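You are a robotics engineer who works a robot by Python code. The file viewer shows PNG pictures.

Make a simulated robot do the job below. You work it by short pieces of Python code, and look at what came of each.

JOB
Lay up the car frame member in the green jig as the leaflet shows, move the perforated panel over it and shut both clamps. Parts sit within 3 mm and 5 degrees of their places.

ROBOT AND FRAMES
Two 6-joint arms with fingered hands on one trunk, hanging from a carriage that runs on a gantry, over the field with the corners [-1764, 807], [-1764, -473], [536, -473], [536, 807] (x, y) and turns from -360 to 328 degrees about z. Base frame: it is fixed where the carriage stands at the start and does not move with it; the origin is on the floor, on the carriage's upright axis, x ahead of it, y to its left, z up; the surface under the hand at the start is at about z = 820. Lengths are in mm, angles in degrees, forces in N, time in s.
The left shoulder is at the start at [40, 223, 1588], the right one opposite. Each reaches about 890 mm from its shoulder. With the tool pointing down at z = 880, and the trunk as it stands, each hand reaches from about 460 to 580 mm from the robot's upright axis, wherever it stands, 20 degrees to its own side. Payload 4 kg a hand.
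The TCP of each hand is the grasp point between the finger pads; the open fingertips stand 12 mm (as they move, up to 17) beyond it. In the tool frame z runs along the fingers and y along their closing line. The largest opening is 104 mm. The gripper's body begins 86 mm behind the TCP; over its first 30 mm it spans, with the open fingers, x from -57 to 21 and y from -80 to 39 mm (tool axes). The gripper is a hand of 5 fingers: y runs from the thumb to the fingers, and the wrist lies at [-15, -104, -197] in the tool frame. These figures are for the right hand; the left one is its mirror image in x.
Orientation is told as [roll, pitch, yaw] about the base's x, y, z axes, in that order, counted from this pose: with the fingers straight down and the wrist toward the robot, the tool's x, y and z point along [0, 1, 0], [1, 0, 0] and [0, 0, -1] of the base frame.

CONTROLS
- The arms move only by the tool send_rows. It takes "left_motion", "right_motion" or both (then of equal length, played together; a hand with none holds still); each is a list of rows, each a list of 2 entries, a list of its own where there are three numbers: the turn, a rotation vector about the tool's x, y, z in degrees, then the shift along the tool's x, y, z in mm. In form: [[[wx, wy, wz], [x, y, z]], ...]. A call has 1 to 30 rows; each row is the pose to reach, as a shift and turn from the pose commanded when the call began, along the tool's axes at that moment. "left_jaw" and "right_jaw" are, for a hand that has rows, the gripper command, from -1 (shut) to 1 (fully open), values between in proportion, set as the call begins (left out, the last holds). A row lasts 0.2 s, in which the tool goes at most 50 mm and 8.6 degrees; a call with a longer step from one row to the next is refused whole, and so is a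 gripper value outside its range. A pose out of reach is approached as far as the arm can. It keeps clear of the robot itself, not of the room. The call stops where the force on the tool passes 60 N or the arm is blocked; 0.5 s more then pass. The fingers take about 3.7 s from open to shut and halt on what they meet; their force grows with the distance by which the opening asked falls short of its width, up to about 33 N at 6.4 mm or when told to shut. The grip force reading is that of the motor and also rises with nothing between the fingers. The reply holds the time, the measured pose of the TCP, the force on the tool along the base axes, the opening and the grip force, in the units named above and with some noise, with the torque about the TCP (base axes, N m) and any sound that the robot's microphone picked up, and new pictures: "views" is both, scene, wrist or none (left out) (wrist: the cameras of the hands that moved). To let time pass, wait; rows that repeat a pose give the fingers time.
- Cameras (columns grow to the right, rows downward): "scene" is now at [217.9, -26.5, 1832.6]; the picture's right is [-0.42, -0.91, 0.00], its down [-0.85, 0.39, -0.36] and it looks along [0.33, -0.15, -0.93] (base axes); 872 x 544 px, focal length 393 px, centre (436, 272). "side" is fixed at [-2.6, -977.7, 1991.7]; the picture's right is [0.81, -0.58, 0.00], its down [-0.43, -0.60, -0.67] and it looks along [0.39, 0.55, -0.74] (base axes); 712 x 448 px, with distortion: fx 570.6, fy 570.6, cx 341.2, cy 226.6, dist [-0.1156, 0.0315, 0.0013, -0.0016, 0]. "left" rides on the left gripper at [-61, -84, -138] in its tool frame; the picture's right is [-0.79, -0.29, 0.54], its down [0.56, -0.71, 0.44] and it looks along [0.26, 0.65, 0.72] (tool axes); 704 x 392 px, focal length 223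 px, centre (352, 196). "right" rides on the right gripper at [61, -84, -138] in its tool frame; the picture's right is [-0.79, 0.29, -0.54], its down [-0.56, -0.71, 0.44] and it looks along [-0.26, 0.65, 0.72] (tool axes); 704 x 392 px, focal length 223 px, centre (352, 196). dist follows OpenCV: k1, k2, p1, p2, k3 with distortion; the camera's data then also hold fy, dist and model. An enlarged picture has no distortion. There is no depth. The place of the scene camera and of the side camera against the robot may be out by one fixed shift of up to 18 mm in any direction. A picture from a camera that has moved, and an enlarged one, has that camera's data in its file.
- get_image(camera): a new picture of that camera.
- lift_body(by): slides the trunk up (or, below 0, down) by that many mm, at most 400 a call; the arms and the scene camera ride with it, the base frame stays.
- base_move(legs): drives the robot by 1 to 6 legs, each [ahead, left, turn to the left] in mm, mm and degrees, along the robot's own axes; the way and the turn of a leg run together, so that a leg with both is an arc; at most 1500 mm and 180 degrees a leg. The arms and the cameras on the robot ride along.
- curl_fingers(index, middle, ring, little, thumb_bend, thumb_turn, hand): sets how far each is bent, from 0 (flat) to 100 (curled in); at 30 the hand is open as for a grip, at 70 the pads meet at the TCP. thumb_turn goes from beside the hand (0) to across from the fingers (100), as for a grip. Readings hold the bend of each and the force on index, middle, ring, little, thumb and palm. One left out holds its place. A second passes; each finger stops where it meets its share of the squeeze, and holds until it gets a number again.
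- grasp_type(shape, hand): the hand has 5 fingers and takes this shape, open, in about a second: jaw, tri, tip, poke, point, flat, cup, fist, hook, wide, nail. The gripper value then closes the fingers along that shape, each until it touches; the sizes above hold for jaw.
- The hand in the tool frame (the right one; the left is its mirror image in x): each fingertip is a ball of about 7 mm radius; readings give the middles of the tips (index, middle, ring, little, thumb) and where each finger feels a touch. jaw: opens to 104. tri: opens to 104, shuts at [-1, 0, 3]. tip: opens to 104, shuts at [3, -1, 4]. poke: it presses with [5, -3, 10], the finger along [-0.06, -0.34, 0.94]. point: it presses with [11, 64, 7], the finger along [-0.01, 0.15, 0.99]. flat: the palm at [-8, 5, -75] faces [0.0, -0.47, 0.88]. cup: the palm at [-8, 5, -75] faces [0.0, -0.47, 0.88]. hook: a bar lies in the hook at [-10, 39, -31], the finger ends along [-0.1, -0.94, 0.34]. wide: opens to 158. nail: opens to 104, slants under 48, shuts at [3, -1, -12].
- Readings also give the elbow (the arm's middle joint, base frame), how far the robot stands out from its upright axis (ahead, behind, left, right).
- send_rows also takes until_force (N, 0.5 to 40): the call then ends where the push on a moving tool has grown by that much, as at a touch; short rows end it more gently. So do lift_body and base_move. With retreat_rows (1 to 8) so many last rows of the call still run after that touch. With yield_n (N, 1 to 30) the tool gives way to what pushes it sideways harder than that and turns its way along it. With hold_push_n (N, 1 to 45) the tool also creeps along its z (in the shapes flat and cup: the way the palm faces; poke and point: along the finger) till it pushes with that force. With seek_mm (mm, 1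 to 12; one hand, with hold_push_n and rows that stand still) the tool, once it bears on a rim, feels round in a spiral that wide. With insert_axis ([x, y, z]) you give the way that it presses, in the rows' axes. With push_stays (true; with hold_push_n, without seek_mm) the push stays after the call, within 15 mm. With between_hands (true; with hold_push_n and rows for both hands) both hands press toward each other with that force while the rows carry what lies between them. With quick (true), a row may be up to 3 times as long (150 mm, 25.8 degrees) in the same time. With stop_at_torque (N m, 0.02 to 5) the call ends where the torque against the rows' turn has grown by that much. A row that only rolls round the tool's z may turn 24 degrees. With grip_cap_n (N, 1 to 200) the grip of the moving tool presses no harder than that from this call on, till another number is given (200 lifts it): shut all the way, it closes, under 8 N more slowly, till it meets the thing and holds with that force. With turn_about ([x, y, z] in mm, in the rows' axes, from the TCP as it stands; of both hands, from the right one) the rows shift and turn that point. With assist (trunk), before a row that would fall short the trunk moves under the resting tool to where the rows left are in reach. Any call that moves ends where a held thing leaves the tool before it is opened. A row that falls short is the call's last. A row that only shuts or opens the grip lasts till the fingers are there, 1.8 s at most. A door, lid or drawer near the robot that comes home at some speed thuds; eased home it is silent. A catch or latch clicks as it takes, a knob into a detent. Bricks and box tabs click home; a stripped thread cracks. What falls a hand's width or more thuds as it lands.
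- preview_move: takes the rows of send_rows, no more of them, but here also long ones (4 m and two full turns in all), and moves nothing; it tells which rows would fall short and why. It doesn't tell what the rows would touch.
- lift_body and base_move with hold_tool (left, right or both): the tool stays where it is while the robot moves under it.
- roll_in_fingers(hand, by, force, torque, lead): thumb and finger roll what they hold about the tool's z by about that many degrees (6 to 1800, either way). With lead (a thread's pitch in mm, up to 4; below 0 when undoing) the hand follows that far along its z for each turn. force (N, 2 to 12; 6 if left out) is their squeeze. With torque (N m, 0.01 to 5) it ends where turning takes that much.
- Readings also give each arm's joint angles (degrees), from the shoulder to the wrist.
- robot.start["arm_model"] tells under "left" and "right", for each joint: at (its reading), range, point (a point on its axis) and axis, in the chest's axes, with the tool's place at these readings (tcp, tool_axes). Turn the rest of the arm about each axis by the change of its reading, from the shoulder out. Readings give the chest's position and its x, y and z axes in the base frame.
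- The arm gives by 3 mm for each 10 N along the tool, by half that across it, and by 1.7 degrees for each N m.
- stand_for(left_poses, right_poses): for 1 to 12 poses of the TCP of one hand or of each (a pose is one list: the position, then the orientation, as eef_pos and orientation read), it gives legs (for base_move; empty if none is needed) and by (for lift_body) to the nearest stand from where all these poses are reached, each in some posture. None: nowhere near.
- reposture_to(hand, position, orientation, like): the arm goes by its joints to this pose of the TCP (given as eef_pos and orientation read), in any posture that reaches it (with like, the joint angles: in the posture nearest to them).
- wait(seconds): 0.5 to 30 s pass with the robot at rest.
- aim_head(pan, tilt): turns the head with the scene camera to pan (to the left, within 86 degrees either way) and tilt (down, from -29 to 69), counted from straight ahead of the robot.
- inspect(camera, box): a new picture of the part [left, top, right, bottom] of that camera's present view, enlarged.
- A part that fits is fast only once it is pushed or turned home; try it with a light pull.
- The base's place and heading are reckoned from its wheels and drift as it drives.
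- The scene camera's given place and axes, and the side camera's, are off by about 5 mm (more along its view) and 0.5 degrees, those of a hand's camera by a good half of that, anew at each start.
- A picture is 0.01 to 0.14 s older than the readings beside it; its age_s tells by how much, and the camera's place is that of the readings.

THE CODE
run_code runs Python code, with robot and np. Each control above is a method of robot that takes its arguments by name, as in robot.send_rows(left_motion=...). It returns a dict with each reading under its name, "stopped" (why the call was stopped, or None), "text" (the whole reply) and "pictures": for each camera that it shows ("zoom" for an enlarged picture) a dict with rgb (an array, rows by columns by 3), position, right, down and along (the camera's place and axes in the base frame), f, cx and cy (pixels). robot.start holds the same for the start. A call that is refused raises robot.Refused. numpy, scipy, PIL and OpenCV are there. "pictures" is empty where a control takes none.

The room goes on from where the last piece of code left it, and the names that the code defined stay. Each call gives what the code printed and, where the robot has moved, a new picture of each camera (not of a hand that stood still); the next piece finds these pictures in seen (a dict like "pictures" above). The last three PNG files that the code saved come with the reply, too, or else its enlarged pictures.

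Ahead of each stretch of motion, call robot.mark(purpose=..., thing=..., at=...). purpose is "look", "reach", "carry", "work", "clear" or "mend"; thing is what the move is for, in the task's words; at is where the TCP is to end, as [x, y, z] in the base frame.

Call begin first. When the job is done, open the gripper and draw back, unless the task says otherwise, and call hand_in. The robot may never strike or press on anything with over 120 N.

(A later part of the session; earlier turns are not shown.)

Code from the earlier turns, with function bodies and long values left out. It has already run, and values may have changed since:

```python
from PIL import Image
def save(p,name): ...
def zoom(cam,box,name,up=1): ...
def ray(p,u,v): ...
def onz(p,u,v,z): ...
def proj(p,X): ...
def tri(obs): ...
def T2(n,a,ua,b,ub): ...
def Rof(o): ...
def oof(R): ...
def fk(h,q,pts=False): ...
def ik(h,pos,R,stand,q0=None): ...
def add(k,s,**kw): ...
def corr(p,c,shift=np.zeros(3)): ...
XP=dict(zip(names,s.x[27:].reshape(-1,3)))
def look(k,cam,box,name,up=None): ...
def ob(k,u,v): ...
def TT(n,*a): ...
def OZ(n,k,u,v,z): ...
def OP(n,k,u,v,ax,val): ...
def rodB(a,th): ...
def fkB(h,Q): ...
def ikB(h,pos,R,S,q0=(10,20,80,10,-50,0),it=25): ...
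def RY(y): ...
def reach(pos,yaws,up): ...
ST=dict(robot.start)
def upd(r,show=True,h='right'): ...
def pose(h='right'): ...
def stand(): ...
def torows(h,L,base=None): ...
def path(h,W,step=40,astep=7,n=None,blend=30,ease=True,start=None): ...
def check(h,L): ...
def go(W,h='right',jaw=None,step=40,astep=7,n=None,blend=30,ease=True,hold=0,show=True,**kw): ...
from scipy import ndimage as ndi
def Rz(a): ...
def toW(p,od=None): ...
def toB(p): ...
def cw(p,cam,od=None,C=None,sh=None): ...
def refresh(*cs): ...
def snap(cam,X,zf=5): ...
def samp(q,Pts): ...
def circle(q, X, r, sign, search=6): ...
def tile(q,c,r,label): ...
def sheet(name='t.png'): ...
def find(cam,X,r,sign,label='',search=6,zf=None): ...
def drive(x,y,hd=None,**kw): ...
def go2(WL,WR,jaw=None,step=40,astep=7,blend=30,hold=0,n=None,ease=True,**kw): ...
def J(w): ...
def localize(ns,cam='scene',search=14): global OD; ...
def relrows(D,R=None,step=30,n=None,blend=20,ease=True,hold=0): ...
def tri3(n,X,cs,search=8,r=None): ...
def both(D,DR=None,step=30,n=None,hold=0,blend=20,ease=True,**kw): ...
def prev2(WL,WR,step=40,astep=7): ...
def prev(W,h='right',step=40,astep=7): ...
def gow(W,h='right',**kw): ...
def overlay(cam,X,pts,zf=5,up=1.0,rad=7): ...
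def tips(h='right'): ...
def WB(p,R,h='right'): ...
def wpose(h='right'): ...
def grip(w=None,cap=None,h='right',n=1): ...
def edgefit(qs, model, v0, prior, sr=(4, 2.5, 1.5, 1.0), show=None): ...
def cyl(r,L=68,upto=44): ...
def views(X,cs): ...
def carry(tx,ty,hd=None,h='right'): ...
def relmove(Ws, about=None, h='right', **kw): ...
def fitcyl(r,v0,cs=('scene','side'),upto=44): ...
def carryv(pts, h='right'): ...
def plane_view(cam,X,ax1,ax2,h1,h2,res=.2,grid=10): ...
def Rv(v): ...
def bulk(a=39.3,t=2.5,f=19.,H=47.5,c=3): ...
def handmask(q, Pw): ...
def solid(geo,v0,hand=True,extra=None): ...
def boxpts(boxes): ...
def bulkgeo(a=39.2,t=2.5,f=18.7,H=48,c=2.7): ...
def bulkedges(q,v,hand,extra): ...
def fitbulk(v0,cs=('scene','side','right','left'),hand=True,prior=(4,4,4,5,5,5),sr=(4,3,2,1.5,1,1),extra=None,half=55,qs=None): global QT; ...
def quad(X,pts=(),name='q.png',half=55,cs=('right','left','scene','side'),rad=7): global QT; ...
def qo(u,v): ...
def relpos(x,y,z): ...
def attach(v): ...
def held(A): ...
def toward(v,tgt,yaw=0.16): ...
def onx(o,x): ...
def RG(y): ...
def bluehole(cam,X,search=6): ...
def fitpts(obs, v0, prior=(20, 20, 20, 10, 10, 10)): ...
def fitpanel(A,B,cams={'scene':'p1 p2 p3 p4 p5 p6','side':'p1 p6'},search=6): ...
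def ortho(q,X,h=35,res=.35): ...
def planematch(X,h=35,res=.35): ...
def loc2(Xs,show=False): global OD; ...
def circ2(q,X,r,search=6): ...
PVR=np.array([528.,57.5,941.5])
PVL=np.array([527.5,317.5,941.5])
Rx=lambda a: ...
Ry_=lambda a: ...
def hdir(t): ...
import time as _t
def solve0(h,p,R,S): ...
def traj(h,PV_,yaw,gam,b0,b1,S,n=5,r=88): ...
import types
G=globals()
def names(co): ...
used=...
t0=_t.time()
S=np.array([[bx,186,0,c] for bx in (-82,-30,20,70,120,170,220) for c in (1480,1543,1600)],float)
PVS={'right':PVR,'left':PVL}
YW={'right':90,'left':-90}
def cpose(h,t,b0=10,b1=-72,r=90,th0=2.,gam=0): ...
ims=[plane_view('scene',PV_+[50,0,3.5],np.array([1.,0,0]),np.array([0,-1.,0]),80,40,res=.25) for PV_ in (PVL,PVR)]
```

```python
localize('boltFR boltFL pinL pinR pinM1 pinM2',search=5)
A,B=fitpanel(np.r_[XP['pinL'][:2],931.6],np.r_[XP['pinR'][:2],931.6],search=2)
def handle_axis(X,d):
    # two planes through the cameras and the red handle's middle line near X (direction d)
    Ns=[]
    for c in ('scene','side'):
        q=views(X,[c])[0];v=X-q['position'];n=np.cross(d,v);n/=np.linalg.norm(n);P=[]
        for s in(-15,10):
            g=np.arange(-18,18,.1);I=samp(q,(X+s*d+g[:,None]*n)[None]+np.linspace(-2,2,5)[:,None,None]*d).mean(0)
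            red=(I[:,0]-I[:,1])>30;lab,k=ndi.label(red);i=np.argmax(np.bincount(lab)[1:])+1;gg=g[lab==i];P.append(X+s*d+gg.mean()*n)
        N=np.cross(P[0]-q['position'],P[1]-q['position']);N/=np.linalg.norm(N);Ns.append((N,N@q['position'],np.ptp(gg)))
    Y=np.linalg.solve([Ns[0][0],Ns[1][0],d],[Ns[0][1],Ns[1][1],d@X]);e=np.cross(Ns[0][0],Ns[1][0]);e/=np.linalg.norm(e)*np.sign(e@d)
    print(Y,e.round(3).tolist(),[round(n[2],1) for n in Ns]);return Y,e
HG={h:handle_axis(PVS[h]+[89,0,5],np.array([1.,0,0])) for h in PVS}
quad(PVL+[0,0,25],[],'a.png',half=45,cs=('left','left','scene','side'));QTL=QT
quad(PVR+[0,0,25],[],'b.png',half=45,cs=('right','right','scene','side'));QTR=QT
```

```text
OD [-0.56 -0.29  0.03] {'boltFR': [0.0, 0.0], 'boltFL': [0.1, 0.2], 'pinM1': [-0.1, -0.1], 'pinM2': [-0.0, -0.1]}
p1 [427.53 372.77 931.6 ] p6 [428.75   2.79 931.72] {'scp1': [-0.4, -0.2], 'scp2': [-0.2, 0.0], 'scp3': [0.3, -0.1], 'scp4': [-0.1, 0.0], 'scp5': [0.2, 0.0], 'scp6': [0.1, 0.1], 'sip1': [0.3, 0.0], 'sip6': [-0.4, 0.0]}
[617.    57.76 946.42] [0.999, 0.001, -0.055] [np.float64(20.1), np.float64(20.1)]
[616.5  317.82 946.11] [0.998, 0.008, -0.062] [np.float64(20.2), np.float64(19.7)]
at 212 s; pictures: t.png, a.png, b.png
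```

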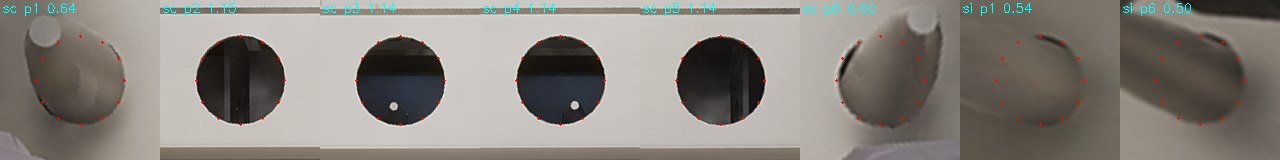

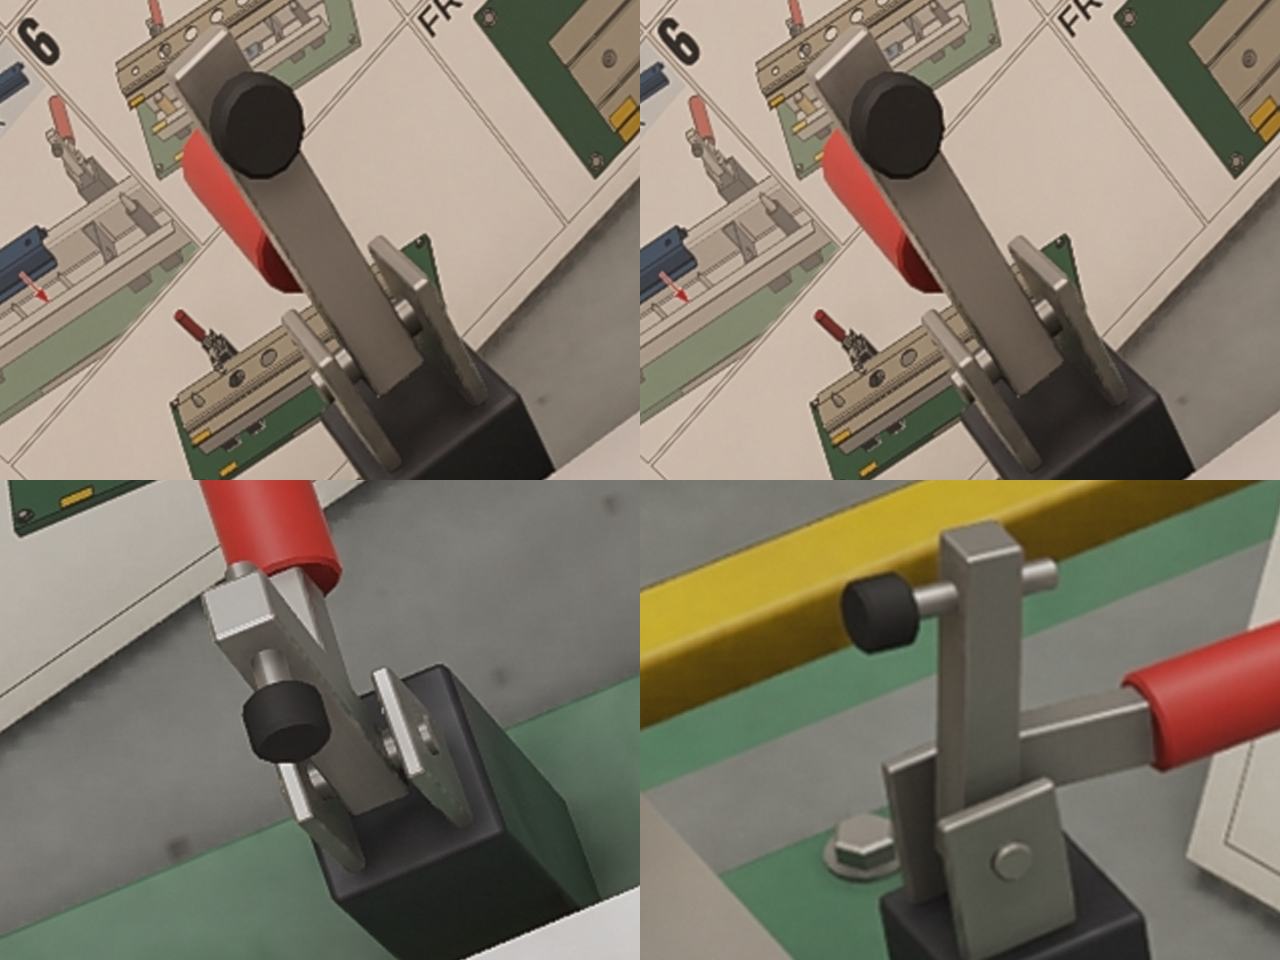

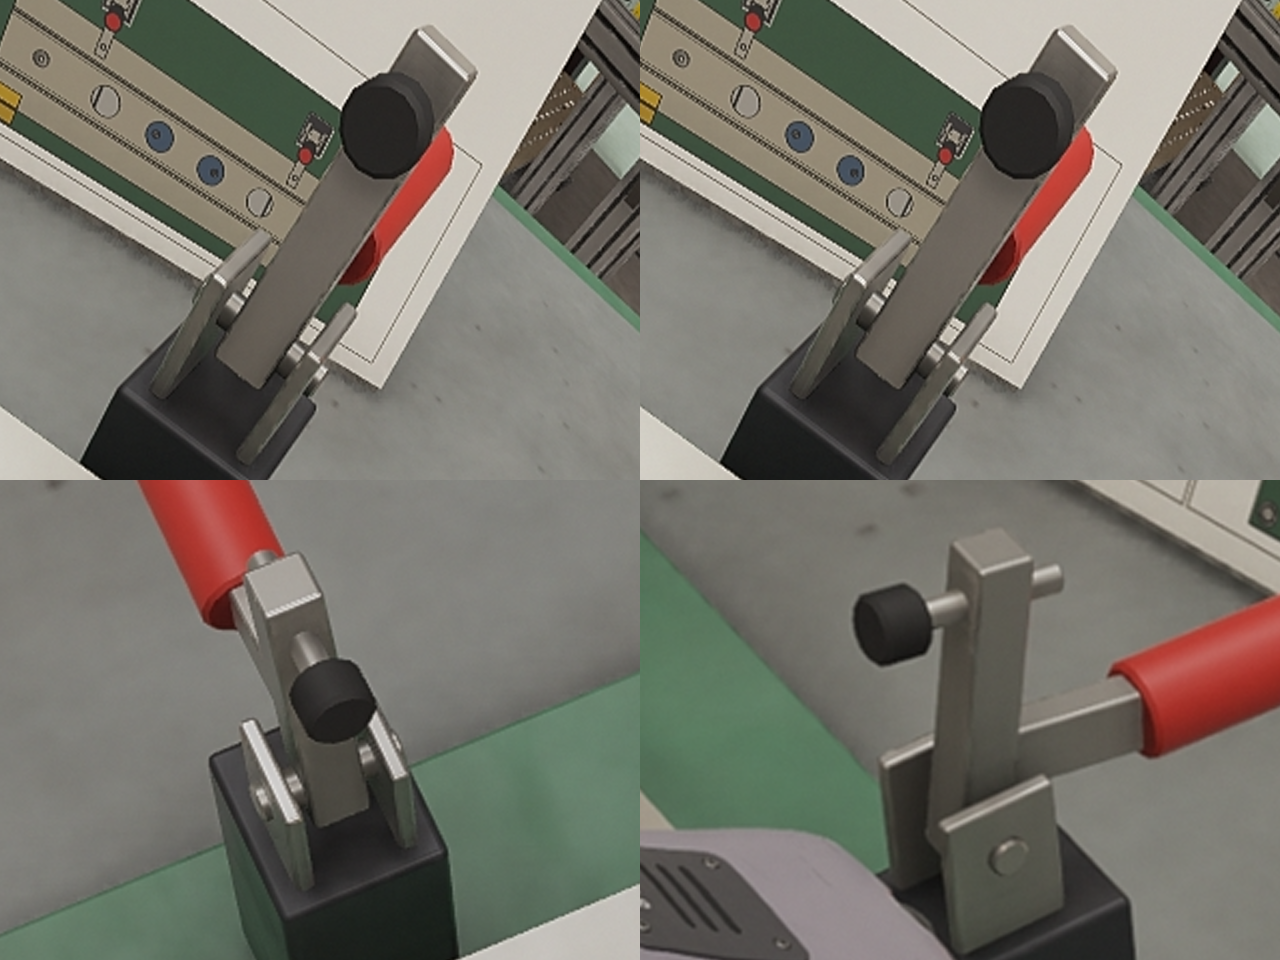

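```python
QT=QTL;print('pivot L end',tri([qo(432,734),qo(1014,861)]))
robot.mark(purpose='clear',thing='perforated panel',at=[float(v) for v in toB(wpose('right')[0]+[0,0,58])])
Z0=[[[0,0,0],[0,0,0]]]
a=Z0+relrows([(0,0,56)],n=3,ease=False)
r=robot.send_rows(left_motion=a,right_motion=a,left_jaw=J(70),right_jaw=J(70));upd(r,True,'left');upd(dict(r,text=''))
if not r['stopped'] and abs(ST['left_ft_force'][2])<2 and abs(ST['right_ft_force'][2])<2:
    robot.mark(purpose='reach',thing='both clamps',at=[617.,57.5,949.])
    sh=np.array([stand()[0]-110,0,0]);W={h:[(cpose(h,0,th0=3)[0]+sh+[6,0,86],cpose(h,0)[1])] for h in PVS}
    if prev2(W['left'],W['right'],astep=7.5):
        r=go2(W['left'],W['right'],jaw=J(48),astep=7.5)
        if not r['stopped'] and min(wpose(h)[0][2] for h in PVS)>1026:
            r=drive(110,187.5,0);upd(dict(r,text=''),True,'left')
print(wpose('left')[0],wpose('right')[0])
```

```text
pivot L end (array([527.33, 303.16, 941.91]), array([0.27, 0.27]))
t 215.4 stopped None | pos [427.7, 396.3, 985.2] ori [-0.1, 0.2, 0.1] F [-0.4, 0.2, 0.1] M [-0.02, -0.02, 0.02] w 71.5 g 0.1 ff [0.0, 0.0, 0.0, 0.0, 0.0, 0.0] base [-82.1, 185.9, 0.2] chest [-81.4, 183.4, 1542.9]
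    left joints allow a turn about the tool's z of: [130.0, -10.0]
    right joints allow a turn about the tool's z of: [0.0, -130.0]
t 215.4 stopped None | pos [429.9, -19.1, 983.7] ori [-0.2, 0.1, 0.6] F [0.2, 0.2, 0.5] M [0.04, -0.01, -0.01] w 69.8 g 0.0 ff [0.0, 0.1, 0.0, 0.0, 0.0, 0.0] base [-82.1, 185.9, 0.2] chest [-81.4, 183.4, 1542.9]
    
14 every row is in reach

t 219.3 stopped None | pos [433.4, 316.2, 1033.2] ori [-9.8, -0.2, -89.9] F [0.5, 0.4, -0.3] M [0.01, -0.02, 0.01] w 47.7 g 0.0 ff [0.0, 0.0, 0.0, 0.0, 0.1, 0.0] base [-82.1, 185.9, 0.2] chest [-81.4, 183.5, 1542.9]
    left joints allow a turn about the tool's z of: [30.0, -50.0]
    right joints allow a turn about the tool's z of: [50.0, -30.0]
t 219.3 stopped None | pos [431.9, 58.3, 1034.4] ori [9.8, 0.1, 90.0] F [-0.7, -0.5, -1.0] M [0.0, -0.01, -0.06] w 48.3 g 0.0 ff [0.0, 0.1, 0.1, 0.1, 0.1, 0.0] base [-82.1, 185.9, 0.2] chest [-81.4, 183.5, 1542.9]
    
t 221.1 stopped None | pos [624.0, 61.1, 1034.5] ori [9.8, 0.1, 90.1] F [-0.5, 0.6, -0.2] M [0.0, 0.01, 0.03] w 48.3 g 0.0 ff [0.0, 0.0, 0.1, 0.0, 0.0, 0.0] base [106.7, 189.7, 0.2] chest [109.4, 186.3, 1542.8]
t 221.1 stopped None | pos [623.1, 318.0, 1033.8] ori [-9.8, -0.2, -89.9] F [-0.6, -0.2, -0.5] M [0.02, 0.01, -0.04] w 47.7 g 0.1 ff [0.1, 0.0, 0.1, 0.0, 0.1, 0.0] base [106.7, 189.7, 0.2] chest [109.4, 186.3, 1542.8]
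    
[ 622.47  317.81 1030.3 ] [ 623.5    61.61 1031.  ]
at 221 s; pictures: scene, right, left, side
```

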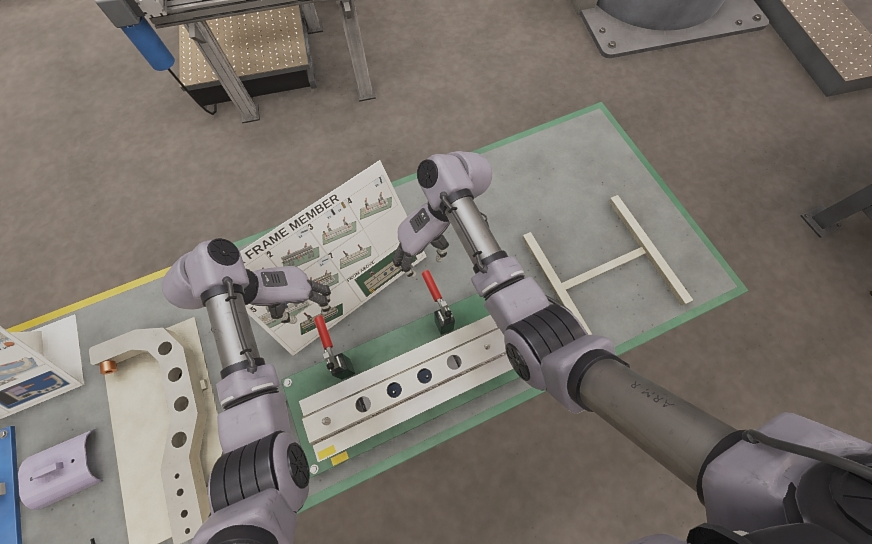

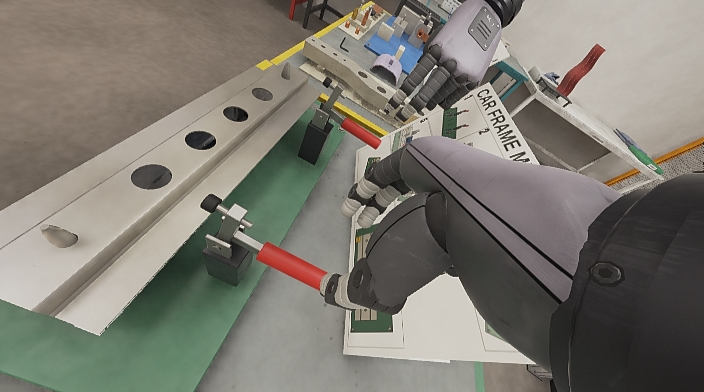

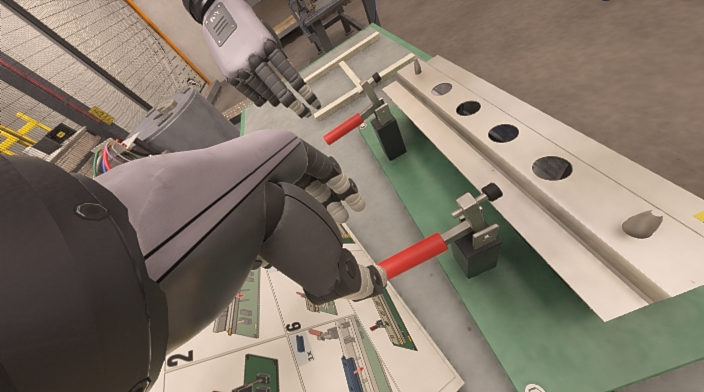

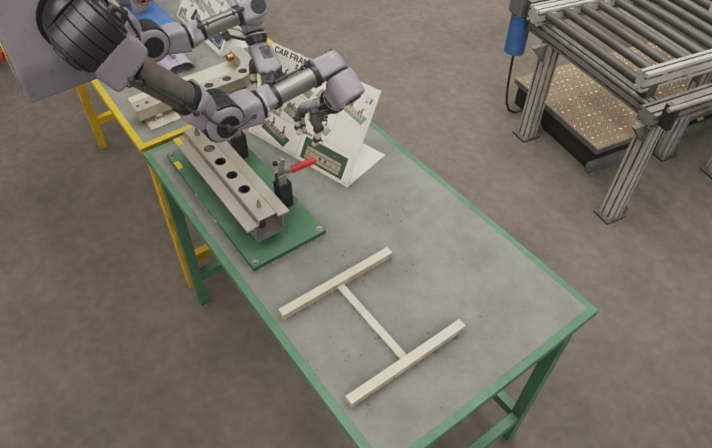

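```python
localize('boltNL boltFL pinL pinR pinM1 pinM2',search=7)
PVL=np.array([527.3,317.7,941.9]);PVR=np.array([528.,57.7,941.9]);PVS={'right':PVR,'left':PVL}
g=cpose('left',0,th0=2.8);Q=check('left',[WB(*g,'left')])[:,:6]
a_,b_,ps,axs=fkB('left',Q);o=np.r_[stand()[:2],stand()[3]];print(Q,(ps[0]+o).round(0),axs[0].round(2))
quad(wpose('left')[0],tips('left')[[0,1,4]],'l.png',half=110,cs=('left','right','scene','side'))
quad(wpose('right')[0],tips('right')[[0,1,4]],'r.png',half=60)
```

```text
OD [-0.46  0.29 -0.01] {'boltNL': [-0.1, 0.0], 'boltFL': [0.2, 0.2], 'pinM1': [-0.0, -0.1], 'pinM2': [-0.0, -0.1]}
[[ 40.43  -3.93  31.51  34.82 -81.71 -92.28]] [[ 147.  342. 1543.]
 [ 147.  413. 1543.]
 [ 392.  389. 1301.]
 [ 477.  382. 1242.]
 [ 667.  420. 1140.]
 [ 660.  387. 1097.]] [[ 0.   -1.    0.  ]
 [ 0.76  0.    0.65]
 [-0.04 -1.    0.05]
 [-0.95  0.06  0.31]
 [ 0.14 -0.8   0.59]
 [ 0.14  0.6   0.79]]
at 221 s; pictures: l.png, r.png
```

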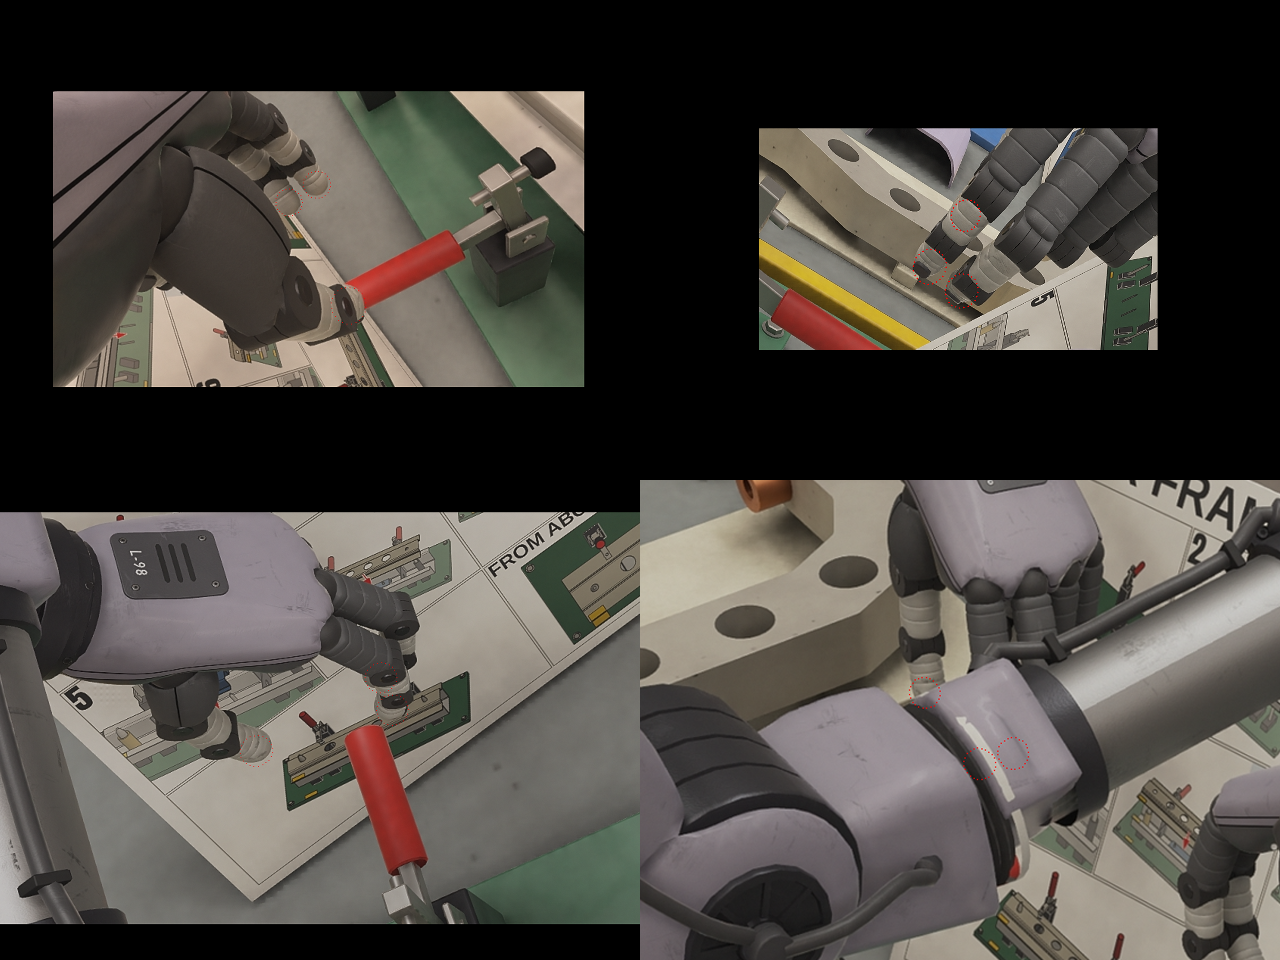

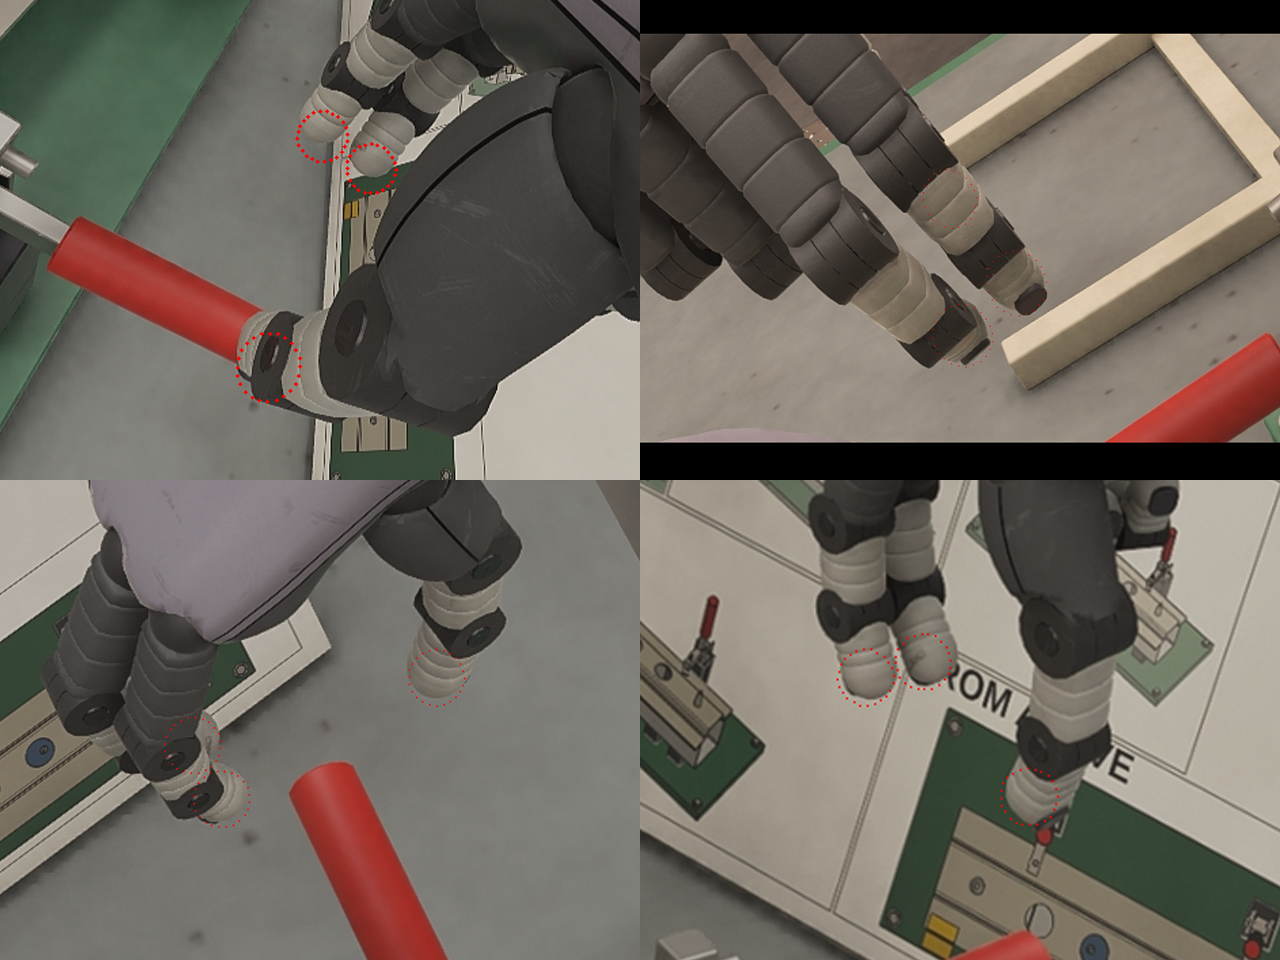

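```python
def cpose(h,t,b0=8,b1=-70,r=89,th0=2.8):
    R=Ry_(b0+(b1-b0)*t/100)@RY(YW[h]);return PVS[h]+r*hdir(th0+t)+1.0*R[:,2]+1.0*R[:,1],R
W={h:[(*cpose(h,0),h)] for h in PVS}
if prev2(W['left'],W['right']):
    r=go2(W['left'],W['right'],step=25)
    e={h:wpose(h)[0]-cpose(h,0)[0] for h in PVS};print(e)
    if not r['stopped'] and max(np.abs(v).max() for v in e.values())<3.5:
        r=robot.send_rows(left_motion=Z0,right_motion=Z0,left_jaw=-1,right_jaw=-1,grip_cap_n=28);upd(r,True,'left');upd(dict(r,text=''))
        print(tips('left')[[0,1,4]],tips('right')[[0,1,4]])
```

```text
4 every row is in reach

t 223.3 stopped None | pos [615.7, 316.7, 948.9] ori [-7.9, 0.1, -89.9] F [-0.6, 0.0, -0.1] M [-0.02, 0.01, 0.02] w 47.7 g 0.1 ff [0.1, 0.0, 0.0, 0.0, 0.1, 0.1] base [111.4, 186.5, 0.2] chest [109.8, 186.3, 1542.8]
    left joints allow a turn about the tool's z of: [10.0, -60.0]
    right joints allow a turn about the tool's z of: [60.0, -10.0]
t 223.3 stopped None | pos [616.2, 58.2, 948.0] ori [8.1, 0.2, 90.0] F [-0.4, 0.1, 0.8] M [0.0, -0.04, -0.04] w 48.3 g 0.0 ff [0.0, 0.0, 0.0, 0.1, 0.0, 0.0] base [111.4, 186.5, 0.2] chest [109.8, 186.3, 1542.8]
    
{'right': array([-1.03,  0.47, -0.76]), 'left': array([-0.79,  0.27,  0.14])}
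t 225.6 stopped None | pos [616.0, 316.3, 948.0] ori [-7.9, -0.1, -90.0] F [0.2, -1.7, 0.5] M [-0.07, 0.04, 0.0] w 11.0 g 27.9 ff [14.4, 12.0, 0.0, 0.0, 25.1, 0.0] base [111.4, 186.5, 0.2] chest [109.8, 186.2, 1542.8]
    left_touch: [[-6.5, 9.1, 3.0], [10.1, 9.1, 2.6], -, -, [0.0, -10.0, 1.2]]
    right_touch: [[6.5, 7.4, 3.3], [-9.2, 8.0, 1.9], -, -, [-0.2, -9.6, 1.2]]
    left joints allow a turn about the tool's z of: [10.0, -60.0]
    right joints allow a turn about the tool's z of: [60.0, -10.0]
t 225.6 stopped None | pos [616.9, 58.3, 948.6] ori [8.1, 0.2, 90.0] F [0.3, -1.1, 0.3] M [0.06, -0.02, 0.0] w 11.2 g 28.1 ff [14.0, 12.2, 0.0, 0.0, 26.3, 0.0] base [111.4, 186.5, 0.2] chest [109.8, 186.2, 1542.8]
    
[[608.75 302.66 941.33]
 [625.62 303.26 938.48]
 [615.56 330.87 942.25]] [[608.69  71.06 941.82]
 [625.44  71.85 940.95]
 [615.87  45.36 942.7 ]]
at 226 s; pictures: scene, right, left, side
```

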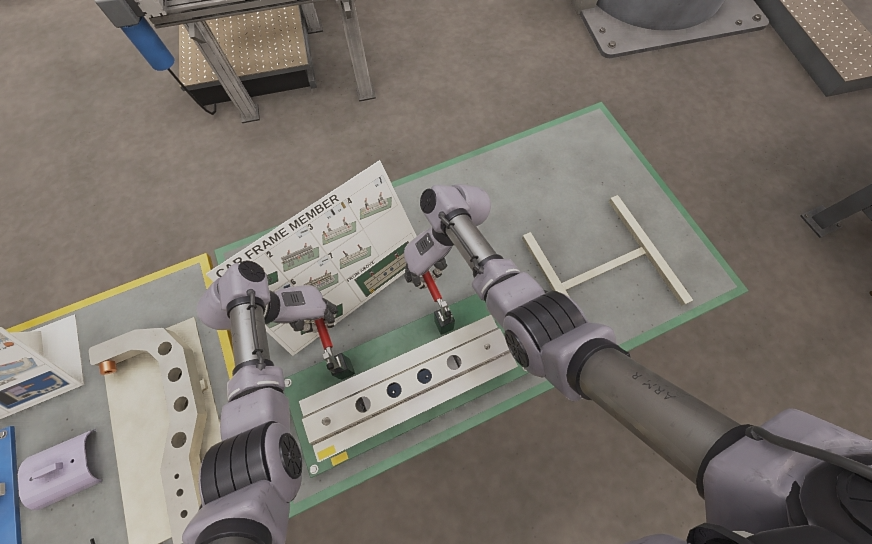

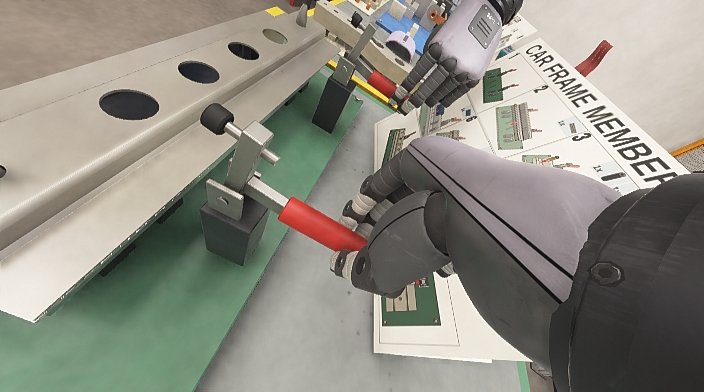

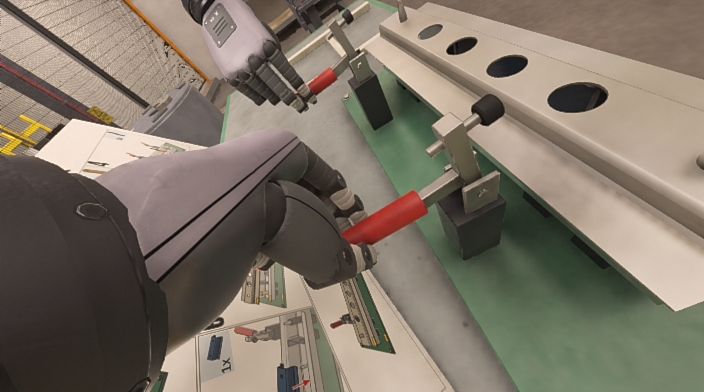

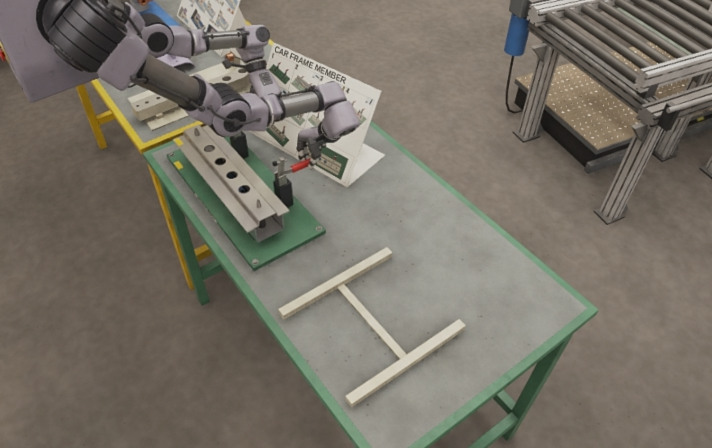

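```python
robot.mark(purpose='work',thing='both clamps',at=[float(v) for v in WB(*cpose('right',98))[0]])
def swing(t0,t1,n,hs=('left','right'),pre=False,**kw):
    a={h+'_motion':torows(h,[WB(*cpose(h,t),h) for t in np.linspace(t0,t1,n+1)[1:]]) for h in hs}
    if pre:
        t=robot.preview_move(**a)['text'].split(hs[0]+' fingertips')[0];print(t);return t.startswith('every')
    r=robot.send_rows(**a,**kw);upd(r,True,hs[0]);upd(dict(r,text=''),True,hs[-1])
    for h in hs:
        d=wpose(h)[0]-1.0*wpose(h)[1][:,2]-PVS[h];print(h,'angle',round(np.degrees(np.arctan2(d[2],d[0]))-2.8,1),'r',round(np.hypot(d[0],d[2]),1))
    return r
if swing(0,104,14,pre=True):
    r=swing(0,86,12,until_force=25)
```

```text
every row is in reach

t 231.4 stopped None | pos [532.8, 316.9, 1037.2] ori [59.3, 0.1, -89.7] F [1.5, 0.2, -2.5] M [-0.06, -0.08, 0.04] w 9.4 g 28.4 ff [18.0, 7.7, 0.1, 0.0, 24.4, 0.0] base [111.4, 186.5, 0.2] chest [110.4, 184.4, 1542.6]
    left_touch: [[-7.4, 9.3, 3.9], [9.5, 6.9, -0.6], -, -, [-0.2, -9.0, 1.1]]
    right_touch: [[6.3, 8.5, 3.3], [-8.7, 5.9, -0.3], -, -, [1.8, -9.2, 0.9]]
    left joints allow a turn about the tool's z of: [20.0, -50.0]
    right joints allow a turn about the tool's z of: [50.0, -20.0]
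t 231.4 stopped None | pos [531.9, 57.2, 1036.2] ori [-59.2, -0.3, 89.6] F [0.7, 2.0, 3.5] M [0.01, -0.06, -0.02] w 9.8 g 27.8 ff [16.3, 9.7, 0.1, 0.0, 23.8, 0.0] base [111.4, 186.5, 0.2] chest [110.4, 184.4, 1542.6]
    
left angle 84.6 r 92.4
right angle 85.6 r 91.3
at 231 s; pictures: scene, right, left, side
```

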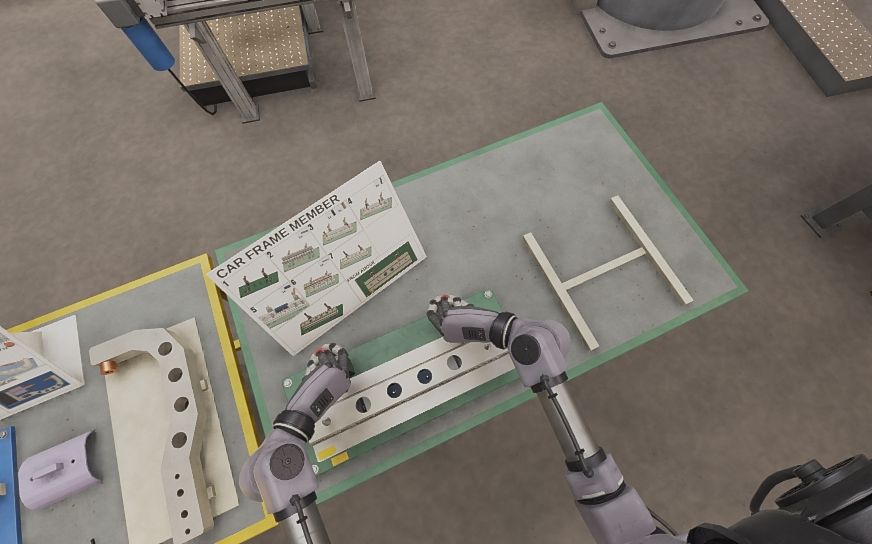

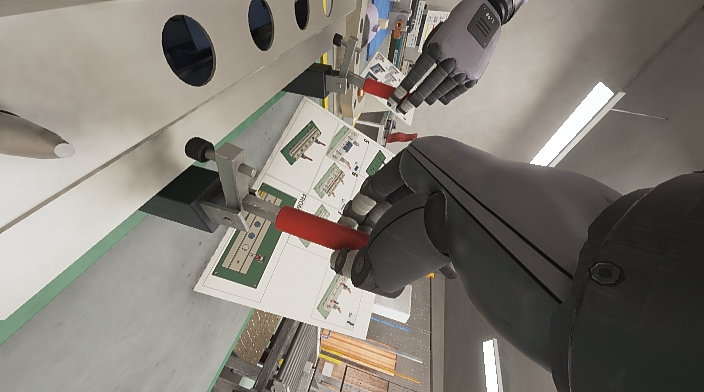

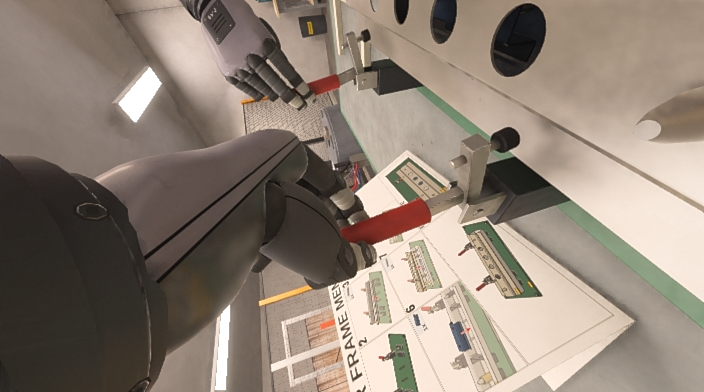

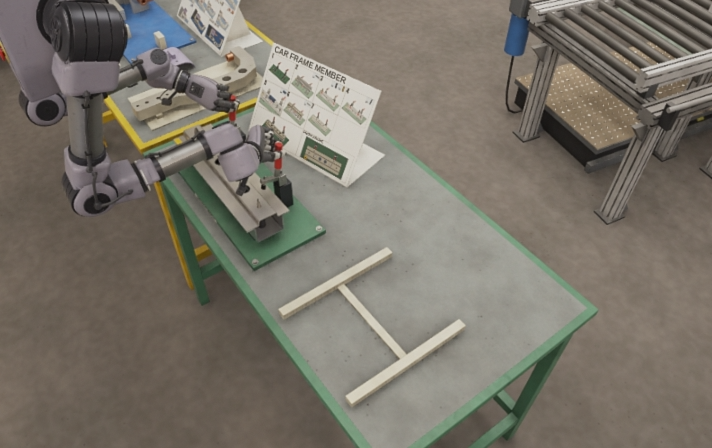

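```python
def swingrel(d,n,hs=('left','right'),k=.7,pre=False,hold=0,**kw):
    a={}
    for h in hs:
        p,R=wpose(h);dd=d[h] if isinstance(d,dict) else d
        L=[WB(PVS[h]+Ry_(-t)@(p-PVS[h]),Ry_(-k*t)@R,h) for t in np.linspace(0,dd,n+1)[1:]];a[h+'_motion']=torows(h,L+[L[-1]]*hold)
    if pre:
        t=robot.preview_move(**a)['text'].split(hs[0]+' fingertips')[0];print(t);return t.startswith('every')
    r=robot.send_rows(**a,**kw);upd(r,True,hs[0]);upd(dict(r,text=''),True,hs[-1])
    for h in hs:
        d=wpose(h)[0]-1.0*wpose(h)[1][:,2]-PVS[h];print(h,'angle',round(np.degrees(np.arctan2(d[2],d[0]))-2.8,1),'r',round(np.hypot(d[0],d[2]),1))
    return r
D_={'left':18.,'right':17.}
if swingrel(D_,8,pre=True):
    r=swingrel(D_,8,until_force=20)
refresh()
def clampviews():
    ims=[plane_view(c,P_+[-20,0,20],np.array([1.,0,0]),np.array([0,0,-1.]),60,60,res=.25) for c,P_ in (('side',PVL),('side',PVR))]
    im2=[plane_view(c,P_+[-20,0,20],np.array([1.,0,0]),np.array([0,0,-1.]),60,60,res=.25) for c,P_ in (('left',PVL),('right',PVR))]
    Image.fromarray(np.vstack([np.hstack(ims),np.hstack(im2)])).save('a.png')
clampviews()
```

```text
every row is in reach

t 233.7 stopped stopped in row 8 (right hand): the force on the tool changed by as much as was asked; the commanded pose now lies on the row's line, as far along as the tool got | pos [516.7, 318.9, 1037.1] ori [70.5, 0.0, -89.4] F [9.0, 4.2, -3.1] M [-0.09, 0.0, 0.03] w 6.7 g 28.2 ff [14.2, 6.1, 0.0, 0.0, 23.4, 0.0] base [111.3, 186.5, 0.2] chest [112.3, 184.7, 1542.6]
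    left_touch: [[-7.9, 9.7, -2.6], [8.3, 6.2, -6.3], -, -, [-1.6, -7.2, -6.1]]
    right_touch: [[7.5, 11.7, -6.6], [-7.8, 9.7, -14.3], -, -, [1.0, -6.5, -8.8]]
    left joints allow a turn about the tool's z of: [20.0, -30.0]
    right joints allow a turn about the tool's z of: [30.0, -20.0]
    heard: click, click
    stopped in row 8 (right hand): the force on the tool changed by as much as was asked; the commanded pose now lies on the row's line, as far along as the tool got
t 233.7 stopped stopped in row 8 (right hand): the force on the tool changed by as much as was asked; the commanded pose now lies on the row's line, as far along as the tool got | pos [520.9, 56.1, 1036.7] ori [-70.0, -0.2, 89.6] F [7.6, -5.6, -0.3] M [0.13, -0.02, -0.03] w 3.6 g 27.6 ff [16.5, 0.5, 0.0, 0.0, 26.0, 0.0] base [111.3, 186.5, 0.2] chest [112.3, 184.7, 1542.6]
    
left angle 94.6 r 92.8
right angle 92.5 r 92.0
at 234 s; pictures: scene, right, left, side, a.png
```

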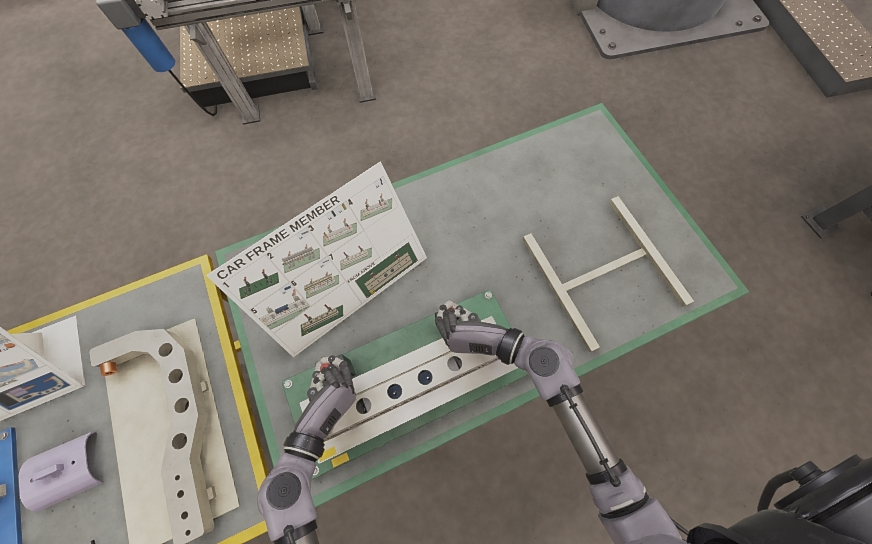

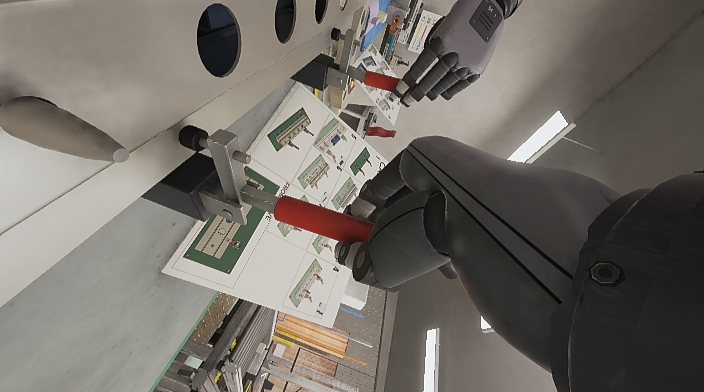

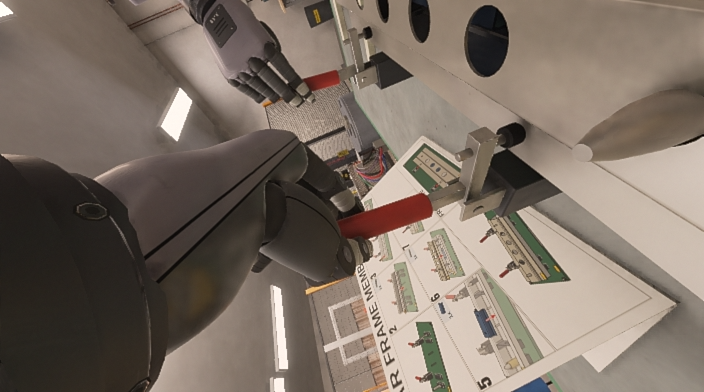

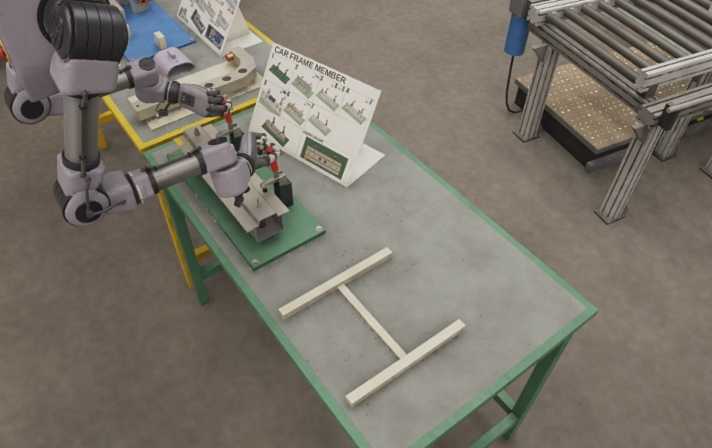

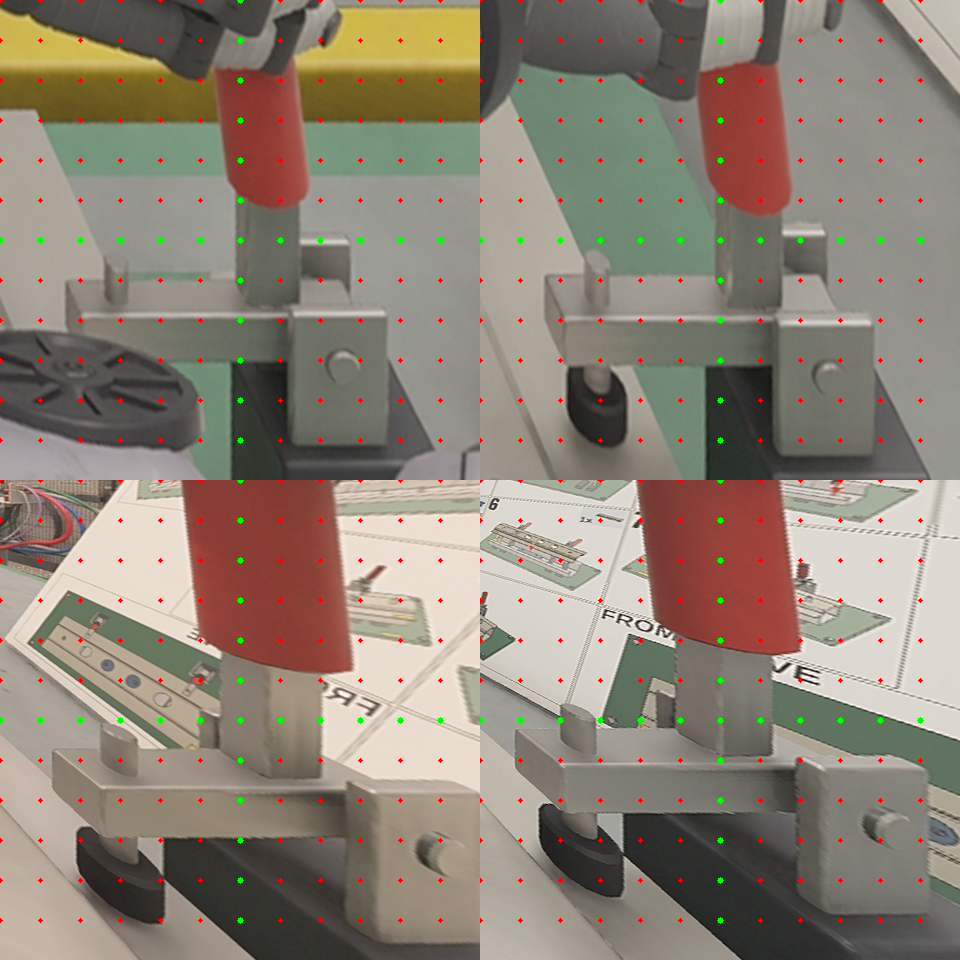

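```python
a={}
for h,s in(('left',1),('right',-1)):
    p,R=wpose(h);W_=[(p+[-40,0,22],R),(p+[-55,s*45,110],Ry_(10)@R)]
    a[h+'_motion']=Z0+torows(h,path(h,[WB(*w,h) for w in W_],step=30,blend=12))
robot.mark(purpose='clear',thing='both clamps',at=[float(v) for v in WB(*W_[-1])[0]])
t=robot.preview_move(**a)['text'].split('left fingertips')[0];print(t)
if t.startswith('every'):
    r=robot.send_rows(**a,left_jaw=J(56),right_jaw=J(56));upd(r,True,'left');upd(dict(r,text=''))
refresh();clampviews()
save(snap('scene',[450,187,930],2.6),'b.png')
save(snap('side',[450,187,930],3),'c.png')
```

```text
every row is in reach

t 238.0 stopped None | pos [458.3, 362.5, 1146.2] ori [60.0, 0.1, -89.6] F [0.8, 0.1, -0.7] M [0.01, 0.03, 0.05] w 54.6 g 0.1 ff [0.0, 0.1, 0.0, 0.0, 0.0, 0.0] base [111.5, 186.5, 0.2] chest [111.1, 184.8, 1542.5]
    left joints allow a turn about the tool's z of: [30.0, -50.0]
    right joints allow a turn about the tool's z of: [50.0, -30.0]
t 238.0 stopped None | pos [461.5, 11.3, 1143.0] ori [-59.6, -0.3, 90.0] F [0.4, -0.8, 0.5] M [-0.04, 0.01, -0.02] w 55.1 g 0.1 ff [0.0, 0.1, 0.0, 0.0, 0.0, 0.0] base [111.5, 186.5, 0.2] chest [111.1, 184.8, 1542.5]
at 238 s; pictures: scene, right, left, side, a.png, b.png, c.png
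```

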